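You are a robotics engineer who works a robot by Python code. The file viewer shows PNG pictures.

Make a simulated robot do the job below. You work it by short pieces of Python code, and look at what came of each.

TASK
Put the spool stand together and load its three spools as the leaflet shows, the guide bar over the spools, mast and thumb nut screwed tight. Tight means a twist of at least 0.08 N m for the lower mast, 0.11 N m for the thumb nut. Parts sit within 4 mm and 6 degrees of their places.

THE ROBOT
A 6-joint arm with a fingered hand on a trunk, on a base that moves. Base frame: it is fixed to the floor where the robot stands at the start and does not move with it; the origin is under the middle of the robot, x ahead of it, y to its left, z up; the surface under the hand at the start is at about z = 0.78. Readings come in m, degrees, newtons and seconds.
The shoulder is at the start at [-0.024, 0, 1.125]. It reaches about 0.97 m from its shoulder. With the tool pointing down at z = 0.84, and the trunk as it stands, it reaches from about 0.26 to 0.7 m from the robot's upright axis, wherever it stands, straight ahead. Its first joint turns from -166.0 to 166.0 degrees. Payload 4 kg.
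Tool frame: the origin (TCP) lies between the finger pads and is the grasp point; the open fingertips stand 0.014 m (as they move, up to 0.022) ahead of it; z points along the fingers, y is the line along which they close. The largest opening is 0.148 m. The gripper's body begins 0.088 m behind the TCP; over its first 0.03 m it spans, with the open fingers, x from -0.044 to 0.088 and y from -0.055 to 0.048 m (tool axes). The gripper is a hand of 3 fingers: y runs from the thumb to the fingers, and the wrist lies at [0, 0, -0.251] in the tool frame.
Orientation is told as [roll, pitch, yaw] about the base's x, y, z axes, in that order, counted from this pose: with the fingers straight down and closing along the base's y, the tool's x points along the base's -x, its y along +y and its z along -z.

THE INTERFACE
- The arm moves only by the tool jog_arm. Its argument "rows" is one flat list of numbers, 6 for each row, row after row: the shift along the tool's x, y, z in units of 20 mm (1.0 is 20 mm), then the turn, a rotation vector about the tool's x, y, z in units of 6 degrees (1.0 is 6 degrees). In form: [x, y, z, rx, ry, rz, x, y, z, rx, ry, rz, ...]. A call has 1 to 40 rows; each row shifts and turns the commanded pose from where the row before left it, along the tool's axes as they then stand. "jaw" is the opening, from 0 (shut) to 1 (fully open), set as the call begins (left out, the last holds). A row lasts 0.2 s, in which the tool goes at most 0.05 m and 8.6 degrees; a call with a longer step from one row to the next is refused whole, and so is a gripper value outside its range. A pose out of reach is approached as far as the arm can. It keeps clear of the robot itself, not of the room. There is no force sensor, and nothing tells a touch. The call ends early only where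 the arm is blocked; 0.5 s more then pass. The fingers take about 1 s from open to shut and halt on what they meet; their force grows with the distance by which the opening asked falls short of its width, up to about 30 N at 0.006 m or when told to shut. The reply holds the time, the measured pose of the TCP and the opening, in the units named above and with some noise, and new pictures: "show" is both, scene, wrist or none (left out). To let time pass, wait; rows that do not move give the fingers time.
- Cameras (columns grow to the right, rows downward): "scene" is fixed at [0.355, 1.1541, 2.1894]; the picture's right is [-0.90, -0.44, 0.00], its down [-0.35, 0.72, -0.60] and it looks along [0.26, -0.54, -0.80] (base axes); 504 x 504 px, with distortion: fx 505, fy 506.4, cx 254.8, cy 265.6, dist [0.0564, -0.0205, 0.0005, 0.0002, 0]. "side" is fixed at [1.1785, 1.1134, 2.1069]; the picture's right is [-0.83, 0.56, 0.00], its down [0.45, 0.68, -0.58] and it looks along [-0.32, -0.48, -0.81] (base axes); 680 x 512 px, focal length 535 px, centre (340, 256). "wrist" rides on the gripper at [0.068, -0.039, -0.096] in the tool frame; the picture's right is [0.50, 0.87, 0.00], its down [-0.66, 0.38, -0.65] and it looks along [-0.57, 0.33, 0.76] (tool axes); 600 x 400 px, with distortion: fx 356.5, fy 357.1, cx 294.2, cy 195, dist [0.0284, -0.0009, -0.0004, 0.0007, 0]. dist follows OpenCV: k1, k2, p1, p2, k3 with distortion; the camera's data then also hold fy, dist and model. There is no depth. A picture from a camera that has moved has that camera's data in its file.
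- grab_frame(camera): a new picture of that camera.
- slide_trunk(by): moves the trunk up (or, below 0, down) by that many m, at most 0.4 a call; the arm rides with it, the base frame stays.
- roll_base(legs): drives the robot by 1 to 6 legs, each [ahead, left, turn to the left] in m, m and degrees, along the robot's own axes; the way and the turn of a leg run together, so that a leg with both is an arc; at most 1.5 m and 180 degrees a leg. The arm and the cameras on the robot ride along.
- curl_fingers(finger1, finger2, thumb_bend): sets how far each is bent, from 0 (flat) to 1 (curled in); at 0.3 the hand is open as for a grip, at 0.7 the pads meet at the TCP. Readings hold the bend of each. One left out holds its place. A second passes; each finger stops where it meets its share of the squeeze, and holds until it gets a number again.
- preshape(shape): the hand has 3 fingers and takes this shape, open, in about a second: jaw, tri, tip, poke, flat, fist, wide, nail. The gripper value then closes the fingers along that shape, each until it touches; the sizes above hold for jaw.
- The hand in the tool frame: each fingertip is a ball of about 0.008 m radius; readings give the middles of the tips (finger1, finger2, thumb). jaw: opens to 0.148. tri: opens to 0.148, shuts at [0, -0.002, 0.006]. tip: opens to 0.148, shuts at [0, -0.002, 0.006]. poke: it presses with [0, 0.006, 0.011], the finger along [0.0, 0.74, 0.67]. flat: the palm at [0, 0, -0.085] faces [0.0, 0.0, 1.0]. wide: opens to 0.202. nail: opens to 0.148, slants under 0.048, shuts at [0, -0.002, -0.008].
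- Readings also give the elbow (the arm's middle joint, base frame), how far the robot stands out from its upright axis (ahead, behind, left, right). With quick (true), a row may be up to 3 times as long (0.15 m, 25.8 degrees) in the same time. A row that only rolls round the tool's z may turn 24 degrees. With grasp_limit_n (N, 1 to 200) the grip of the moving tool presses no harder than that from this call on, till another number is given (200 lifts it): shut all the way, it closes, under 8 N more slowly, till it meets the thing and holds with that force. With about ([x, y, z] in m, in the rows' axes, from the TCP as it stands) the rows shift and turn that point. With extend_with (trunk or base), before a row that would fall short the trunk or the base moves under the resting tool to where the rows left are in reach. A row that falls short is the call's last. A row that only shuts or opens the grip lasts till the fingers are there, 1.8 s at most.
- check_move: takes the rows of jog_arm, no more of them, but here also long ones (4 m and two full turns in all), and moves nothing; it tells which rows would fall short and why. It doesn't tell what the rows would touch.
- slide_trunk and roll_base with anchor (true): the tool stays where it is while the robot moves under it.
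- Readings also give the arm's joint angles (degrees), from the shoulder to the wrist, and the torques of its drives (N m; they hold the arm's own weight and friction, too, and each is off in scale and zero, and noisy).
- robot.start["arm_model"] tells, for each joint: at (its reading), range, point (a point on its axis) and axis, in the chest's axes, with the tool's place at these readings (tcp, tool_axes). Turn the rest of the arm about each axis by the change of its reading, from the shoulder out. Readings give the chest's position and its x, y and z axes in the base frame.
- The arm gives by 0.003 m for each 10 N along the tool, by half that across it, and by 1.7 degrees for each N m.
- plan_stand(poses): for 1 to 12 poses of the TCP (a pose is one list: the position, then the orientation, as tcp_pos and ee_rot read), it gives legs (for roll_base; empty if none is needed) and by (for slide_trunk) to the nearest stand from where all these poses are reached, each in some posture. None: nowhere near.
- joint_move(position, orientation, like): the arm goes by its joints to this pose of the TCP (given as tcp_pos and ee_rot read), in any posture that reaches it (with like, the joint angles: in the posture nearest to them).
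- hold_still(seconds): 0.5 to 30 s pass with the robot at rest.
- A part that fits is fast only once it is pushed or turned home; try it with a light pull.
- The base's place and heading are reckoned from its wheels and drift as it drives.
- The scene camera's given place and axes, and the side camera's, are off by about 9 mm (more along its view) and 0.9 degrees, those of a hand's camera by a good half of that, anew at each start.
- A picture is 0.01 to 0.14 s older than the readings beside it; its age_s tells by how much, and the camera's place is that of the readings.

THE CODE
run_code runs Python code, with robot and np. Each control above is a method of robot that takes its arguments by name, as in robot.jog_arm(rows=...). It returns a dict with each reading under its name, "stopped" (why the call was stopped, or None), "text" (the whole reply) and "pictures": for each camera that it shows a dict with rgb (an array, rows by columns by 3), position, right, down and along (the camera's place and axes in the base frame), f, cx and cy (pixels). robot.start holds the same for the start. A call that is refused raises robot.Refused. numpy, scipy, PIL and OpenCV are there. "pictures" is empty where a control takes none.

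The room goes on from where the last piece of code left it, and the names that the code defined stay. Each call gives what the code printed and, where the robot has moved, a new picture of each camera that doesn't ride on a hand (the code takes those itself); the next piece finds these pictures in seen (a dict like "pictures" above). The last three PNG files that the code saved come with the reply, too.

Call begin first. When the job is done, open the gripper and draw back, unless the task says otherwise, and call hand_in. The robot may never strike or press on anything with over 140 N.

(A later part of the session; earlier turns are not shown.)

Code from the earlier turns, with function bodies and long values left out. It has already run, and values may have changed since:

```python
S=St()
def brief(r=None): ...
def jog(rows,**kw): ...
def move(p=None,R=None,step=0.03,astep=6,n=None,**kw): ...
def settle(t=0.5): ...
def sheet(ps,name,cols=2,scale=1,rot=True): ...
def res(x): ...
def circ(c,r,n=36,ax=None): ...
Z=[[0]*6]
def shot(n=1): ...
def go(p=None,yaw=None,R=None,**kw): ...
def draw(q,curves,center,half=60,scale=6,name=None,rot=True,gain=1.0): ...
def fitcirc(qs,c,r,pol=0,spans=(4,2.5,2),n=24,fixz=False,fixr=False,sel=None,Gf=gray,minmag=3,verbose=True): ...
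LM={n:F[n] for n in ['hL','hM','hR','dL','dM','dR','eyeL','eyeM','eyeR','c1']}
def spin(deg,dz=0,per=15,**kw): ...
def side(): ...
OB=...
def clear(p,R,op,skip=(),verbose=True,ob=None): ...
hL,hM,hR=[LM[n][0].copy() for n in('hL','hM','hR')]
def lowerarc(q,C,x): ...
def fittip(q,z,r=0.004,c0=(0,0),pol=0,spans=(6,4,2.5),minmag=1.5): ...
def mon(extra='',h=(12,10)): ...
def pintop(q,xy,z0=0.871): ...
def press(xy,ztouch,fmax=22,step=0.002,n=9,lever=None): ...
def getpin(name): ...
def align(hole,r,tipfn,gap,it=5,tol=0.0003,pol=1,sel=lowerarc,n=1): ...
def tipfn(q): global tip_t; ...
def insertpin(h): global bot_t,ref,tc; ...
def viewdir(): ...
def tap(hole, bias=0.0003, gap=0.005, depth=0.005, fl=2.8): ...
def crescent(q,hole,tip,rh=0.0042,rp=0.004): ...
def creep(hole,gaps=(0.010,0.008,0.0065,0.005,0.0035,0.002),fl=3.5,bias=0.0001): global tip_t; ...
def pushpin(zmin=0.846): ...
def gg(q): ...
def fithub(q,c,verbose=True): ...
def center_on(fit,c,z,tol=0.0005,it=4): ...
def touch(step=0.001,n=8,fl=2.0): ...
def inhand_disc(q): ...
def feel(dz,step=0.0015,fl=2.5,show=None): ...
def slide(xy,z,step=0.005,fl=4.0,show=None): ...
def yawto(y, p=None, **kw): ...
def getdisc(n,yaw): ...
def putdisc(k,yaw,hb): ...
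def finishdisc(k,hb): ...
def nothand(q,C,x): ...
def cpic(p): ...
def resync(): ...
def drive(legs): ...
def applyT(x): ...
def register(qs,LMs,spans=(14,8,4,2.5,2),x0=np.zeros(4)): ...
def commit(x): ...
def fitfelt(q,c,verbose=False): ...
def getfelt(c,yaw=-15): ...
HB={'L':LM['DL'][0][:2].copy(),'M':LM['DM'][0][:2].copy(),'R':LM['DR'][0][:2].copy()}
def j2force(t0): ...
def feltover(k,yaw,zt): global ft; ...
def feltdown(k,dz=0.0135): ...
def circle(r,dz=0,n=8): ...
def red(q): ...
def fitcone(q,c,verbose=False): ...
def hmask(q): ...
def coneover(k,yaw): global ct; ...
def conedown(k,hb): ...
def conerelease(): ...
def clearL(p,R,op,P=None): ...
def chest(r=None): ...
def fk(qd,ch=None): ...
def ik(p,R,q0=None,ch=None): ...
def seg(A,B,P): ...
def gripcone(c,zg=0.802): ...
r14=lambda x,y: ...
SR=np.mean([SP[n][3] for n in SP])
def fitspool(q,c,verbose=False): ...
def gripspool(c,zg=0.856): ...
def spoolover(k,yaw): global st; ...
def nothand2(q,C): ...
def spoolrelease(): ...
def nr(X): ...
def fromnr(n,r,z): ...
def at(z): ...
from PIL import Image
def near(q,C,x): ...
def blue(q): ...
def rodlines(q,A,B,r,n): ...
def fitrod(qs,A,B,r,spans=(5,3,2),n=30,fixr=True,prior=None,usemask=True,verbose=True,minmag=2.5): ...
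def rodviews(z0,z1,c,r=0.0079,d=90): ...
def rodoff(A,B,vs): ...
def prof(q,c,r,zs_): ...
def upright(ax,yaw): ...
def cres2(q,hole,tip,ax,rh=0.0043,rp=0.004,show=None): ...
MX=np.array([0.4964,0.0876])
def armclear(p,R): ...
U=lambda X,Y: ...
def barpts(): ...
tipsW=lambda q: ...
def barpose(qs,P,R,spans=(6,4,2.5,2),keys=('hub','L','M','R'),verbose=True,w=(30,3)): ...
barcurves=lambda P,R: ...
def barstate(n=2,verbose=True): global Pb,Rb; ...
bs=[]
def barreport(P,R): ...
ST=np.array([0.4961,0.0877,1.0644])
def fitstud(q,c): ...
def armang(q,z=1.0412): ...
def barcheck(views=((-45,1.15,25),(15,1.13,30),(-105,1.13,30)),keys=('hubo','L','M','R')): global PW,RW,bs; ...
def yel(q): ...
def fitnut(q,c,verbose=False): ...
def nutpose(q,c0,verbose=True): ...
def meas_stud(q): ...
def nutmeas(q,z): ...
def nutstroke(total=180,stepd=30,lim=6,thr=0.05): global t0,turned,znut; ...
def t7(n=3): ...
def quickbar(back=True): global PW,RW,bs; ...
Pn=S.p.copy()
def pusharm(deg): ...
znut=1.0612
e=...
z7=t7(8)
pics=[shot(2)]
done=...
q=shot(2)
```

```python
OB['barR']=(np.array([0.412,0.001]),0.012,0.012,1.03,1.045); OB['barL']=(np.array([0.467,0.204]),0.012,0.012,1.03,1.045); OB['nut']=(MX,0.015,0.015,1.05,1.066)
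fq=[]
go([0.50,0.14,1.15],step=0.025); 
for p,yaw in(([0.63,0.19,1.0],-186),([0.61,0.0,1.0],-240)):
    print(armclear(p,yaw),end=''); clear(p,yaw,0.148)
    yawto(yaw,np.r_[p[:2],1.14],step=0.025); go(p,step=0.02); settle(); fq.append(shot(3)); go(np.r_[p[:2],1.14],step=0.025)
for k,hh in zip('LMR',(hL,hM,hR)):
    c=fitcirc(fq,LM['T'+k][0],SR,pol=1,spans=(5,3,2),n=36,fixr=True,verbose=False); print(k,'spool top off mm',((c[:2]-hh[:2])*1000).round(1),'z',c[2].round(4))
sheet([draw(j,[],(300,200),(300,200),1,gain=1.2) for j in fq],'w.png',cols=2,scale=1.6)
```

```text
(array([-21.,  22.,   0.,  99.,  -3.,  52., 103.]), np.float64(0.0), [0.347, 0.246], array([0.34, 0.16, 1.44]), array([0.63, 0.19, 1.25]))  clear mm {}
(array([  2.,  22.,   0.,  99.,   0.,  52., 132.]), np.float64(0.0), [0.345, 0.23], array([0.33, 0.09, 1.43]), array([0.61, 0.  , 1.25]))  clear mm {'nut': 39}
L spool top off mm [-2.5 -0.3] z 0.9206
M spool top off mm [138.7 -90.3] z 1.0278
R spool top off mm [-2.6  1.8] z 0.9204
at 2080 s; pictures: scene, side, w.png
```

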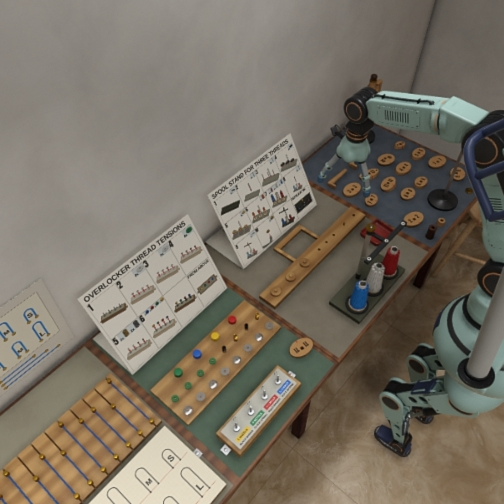

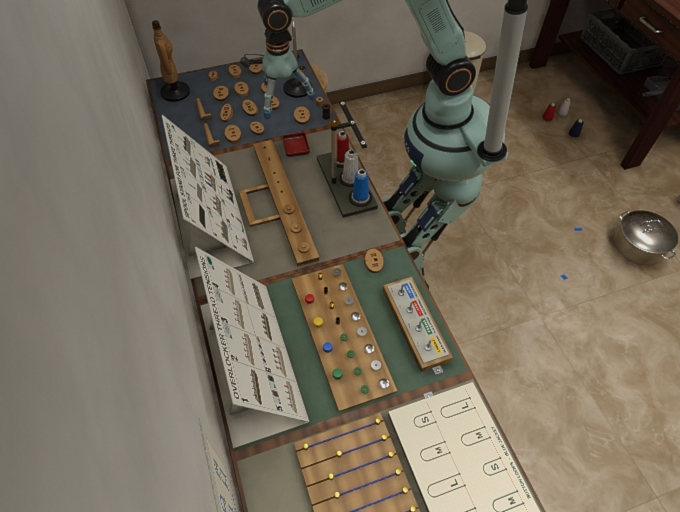

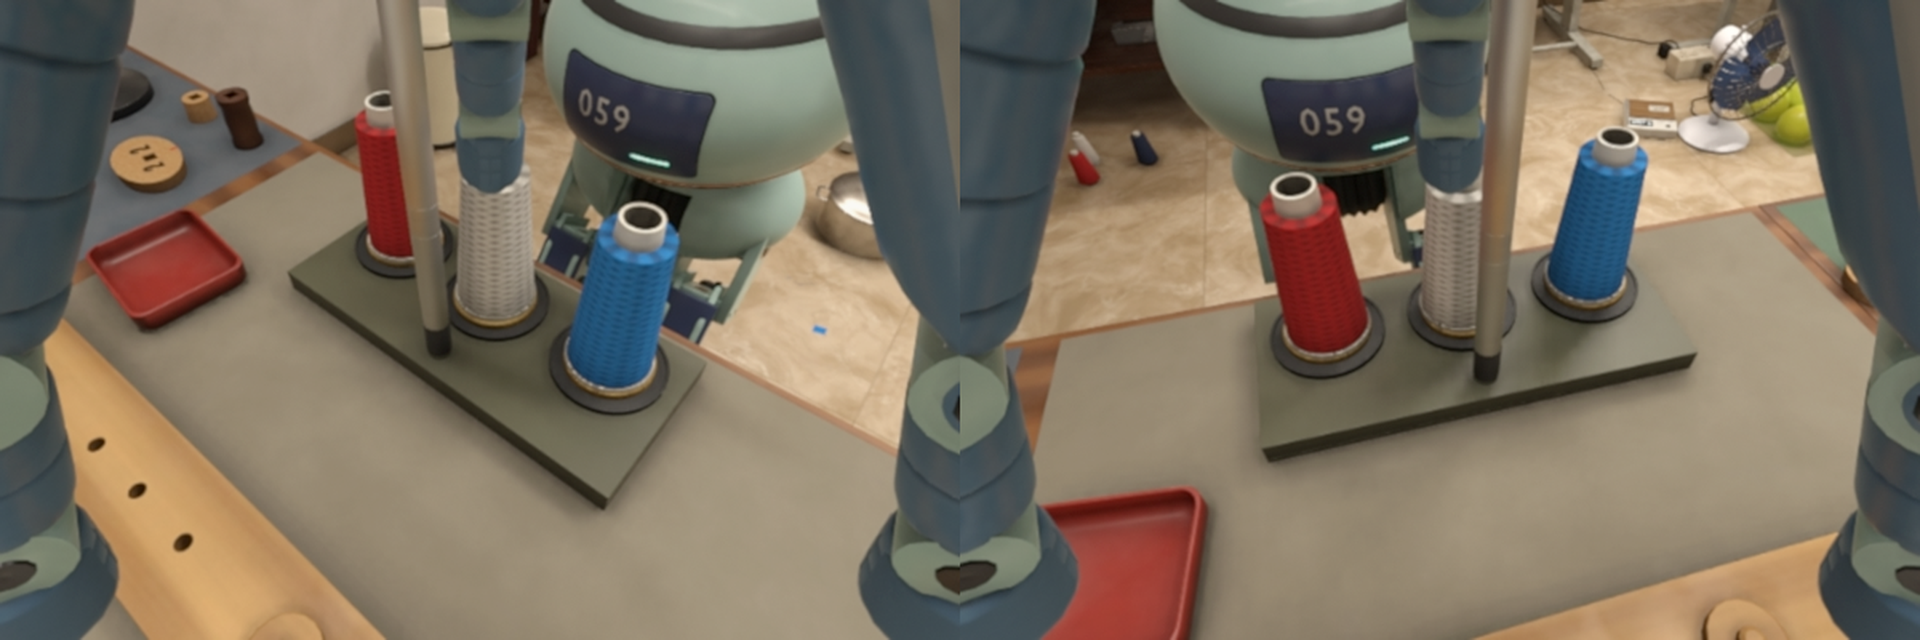

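```python
out=[]
for k,hh,vv in(('L',hL,fq),('M',hM,fq[:1]),('R',hR,fq[1:])):
    d=fitcirc(vv,np.r_[HB[k],0.8027],0.0386,pol=1,spans=(5,3,2),n=60,fixz=True,fixr=True,sel=near,verbose=False)
    f=fitcirc(vv,np.r_[LM['T'+k][0][:2]+d[:2]-HB[k],0.8095],0.0284,pol=-1,spans=(2.5,2),n=60,fixz=True,fixr=True,sel=near,Gf=blue,verbose=False)
    print(k,'disc-hole',((d[:2]-hh[:2])*1000).round(1),'foot-disc',((f[:2]-d[:2])*1000).round(1))
    out.append(draw(vv[0],[circ(d[:3],d[3]),circ(f[:3],f[3])],np.r_[HB[k],0.81],(48,42),6,gain=1.3))
sheet(out,'w.png',cols=3)
```

```text
L disc-hole [-2.9  0.7] foot-disc [-0.7 -0.2]
M disc-hole [-1.6 -0. ] foot-disc [1.6 0.2]
R disc-hole [-3.1  0.8] foot-disc [-0.9  0.7]
at 2080 s; pictures: w.png
```

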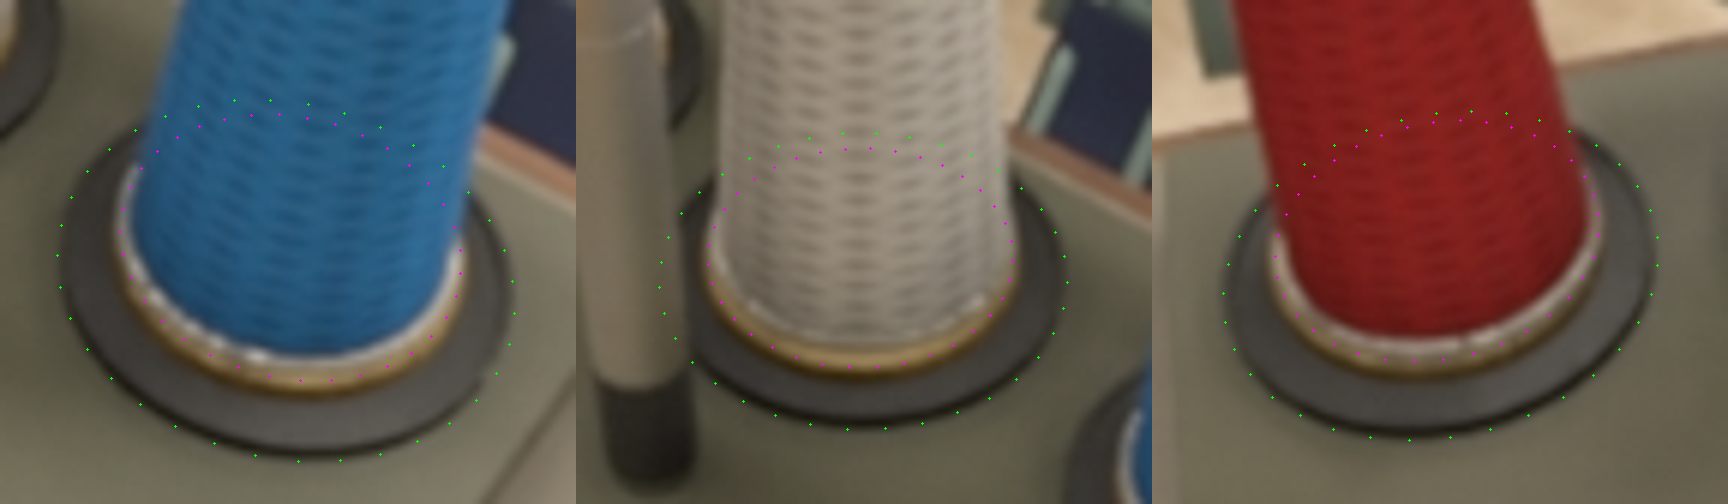

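```python
go([0.60,0.05,1.19],step=0.025); yawto(-60,[0.55,0.22,1.19],step=0.025); go([0.36,0.42,1.17],step=0.025); jog(Z*2,jaw=1.0); settle(2); brief()
print(list(robot.start['pictures']))
for cam,box,sc in(('scene',(0,60,504,504),2),('side',(130,0,470,512),2)):
    now=robot.grab_frame(camera=cam)['pictures'][cam]['rgb']; st0=robot.start['pictures'].get(cam)
    ims_=[Image.fromarray(x).crop(box) for x in ([st0['rgb']] if st0 else [])+[now]]
    sheet([i.resize((int(i.width*1.9),int(i.height*1.9)),Image.LANCZOS) for i in ims_],cam+'_cmp.png',cols=len(ims_))
```

```text
t 2092.2 p [0.3535, 0.414, 1.1688] e [0.2, 0.2, -59.9] op 0.1478 q [-68.8, -5.7, 0.0, 112.6, -7.4, 70.3, 25.4] stop None
['scene', 'wrist', 'side']
at 2092 s; pictures: scene, side, scene_cmp.png, side_cmp.png
```

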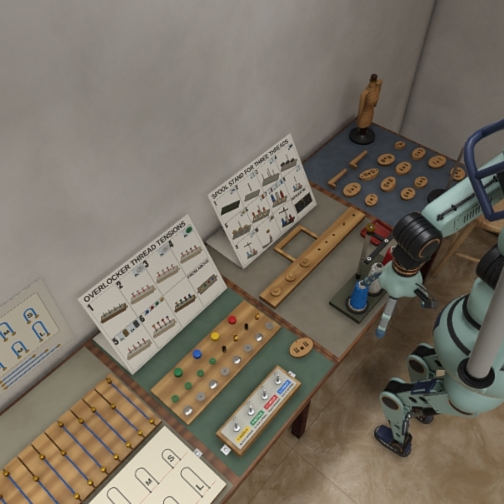

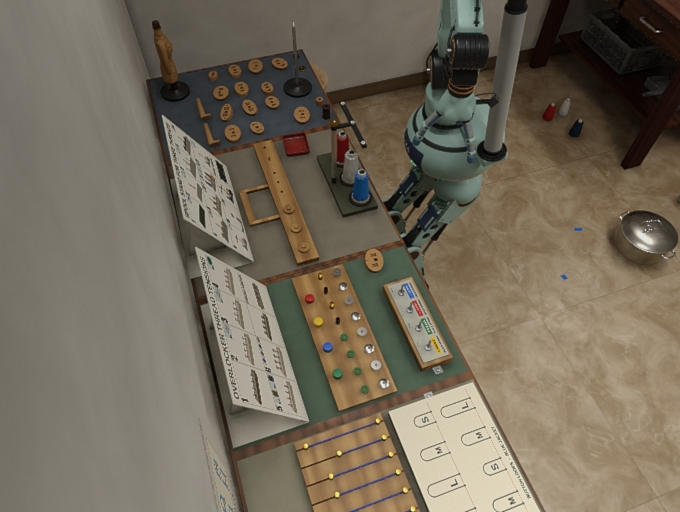

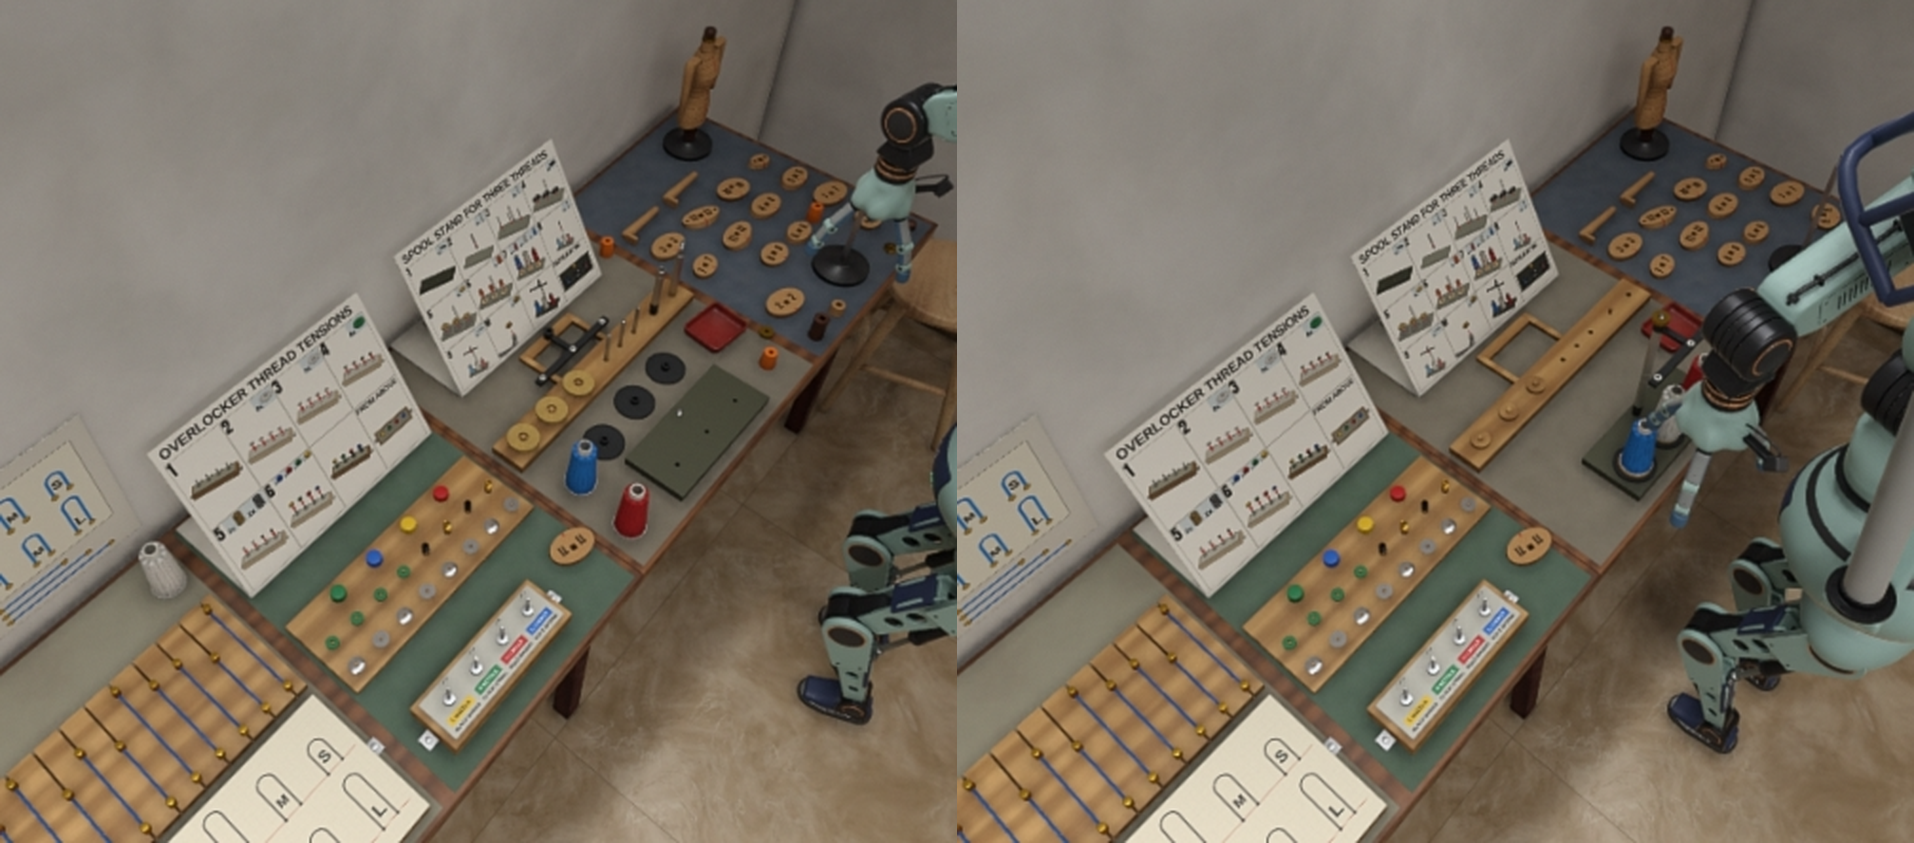

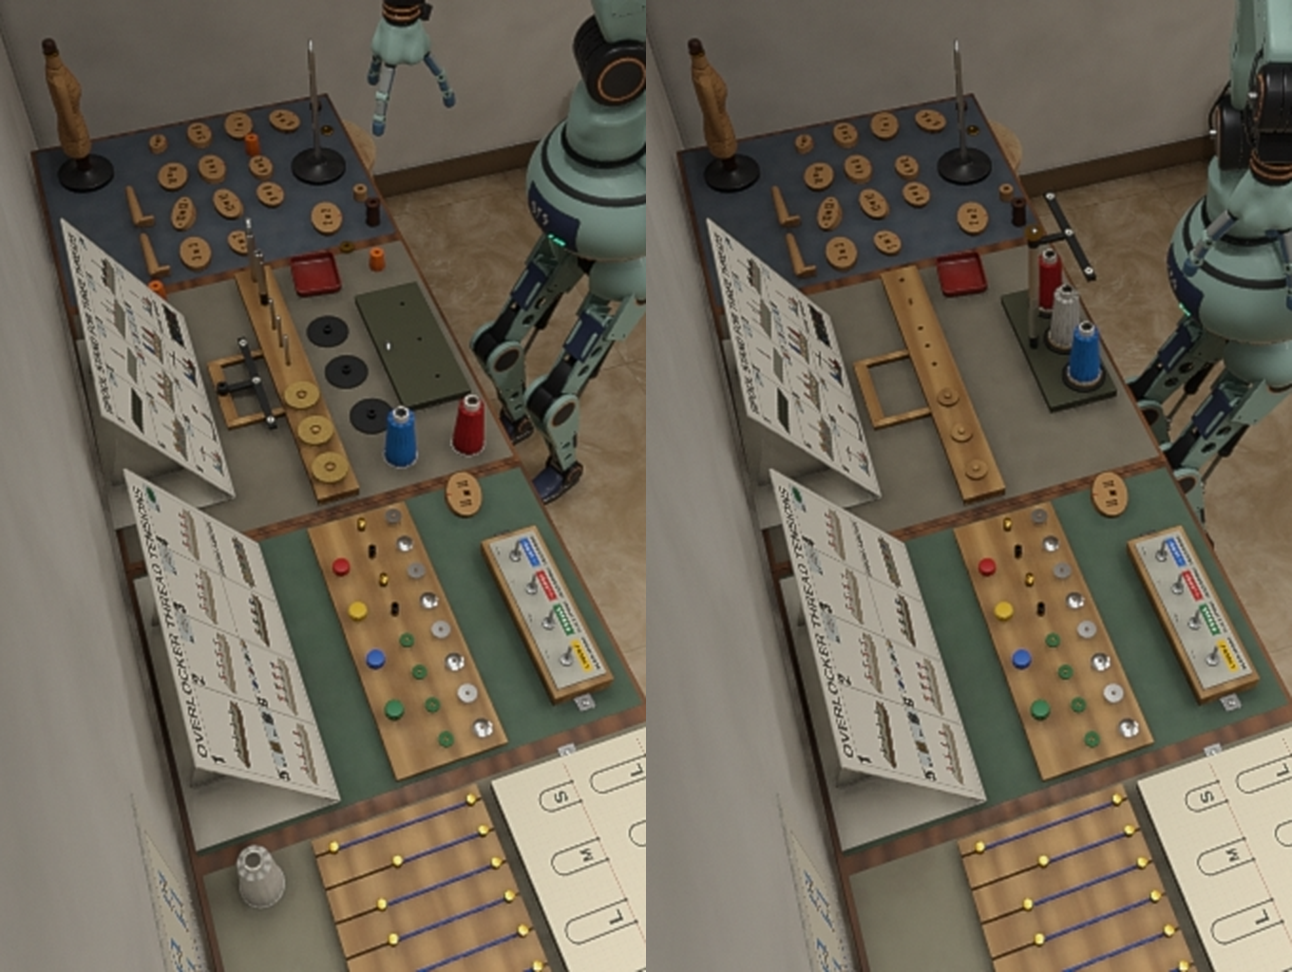

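Request:
hand_in()

```text
Handed in.
```

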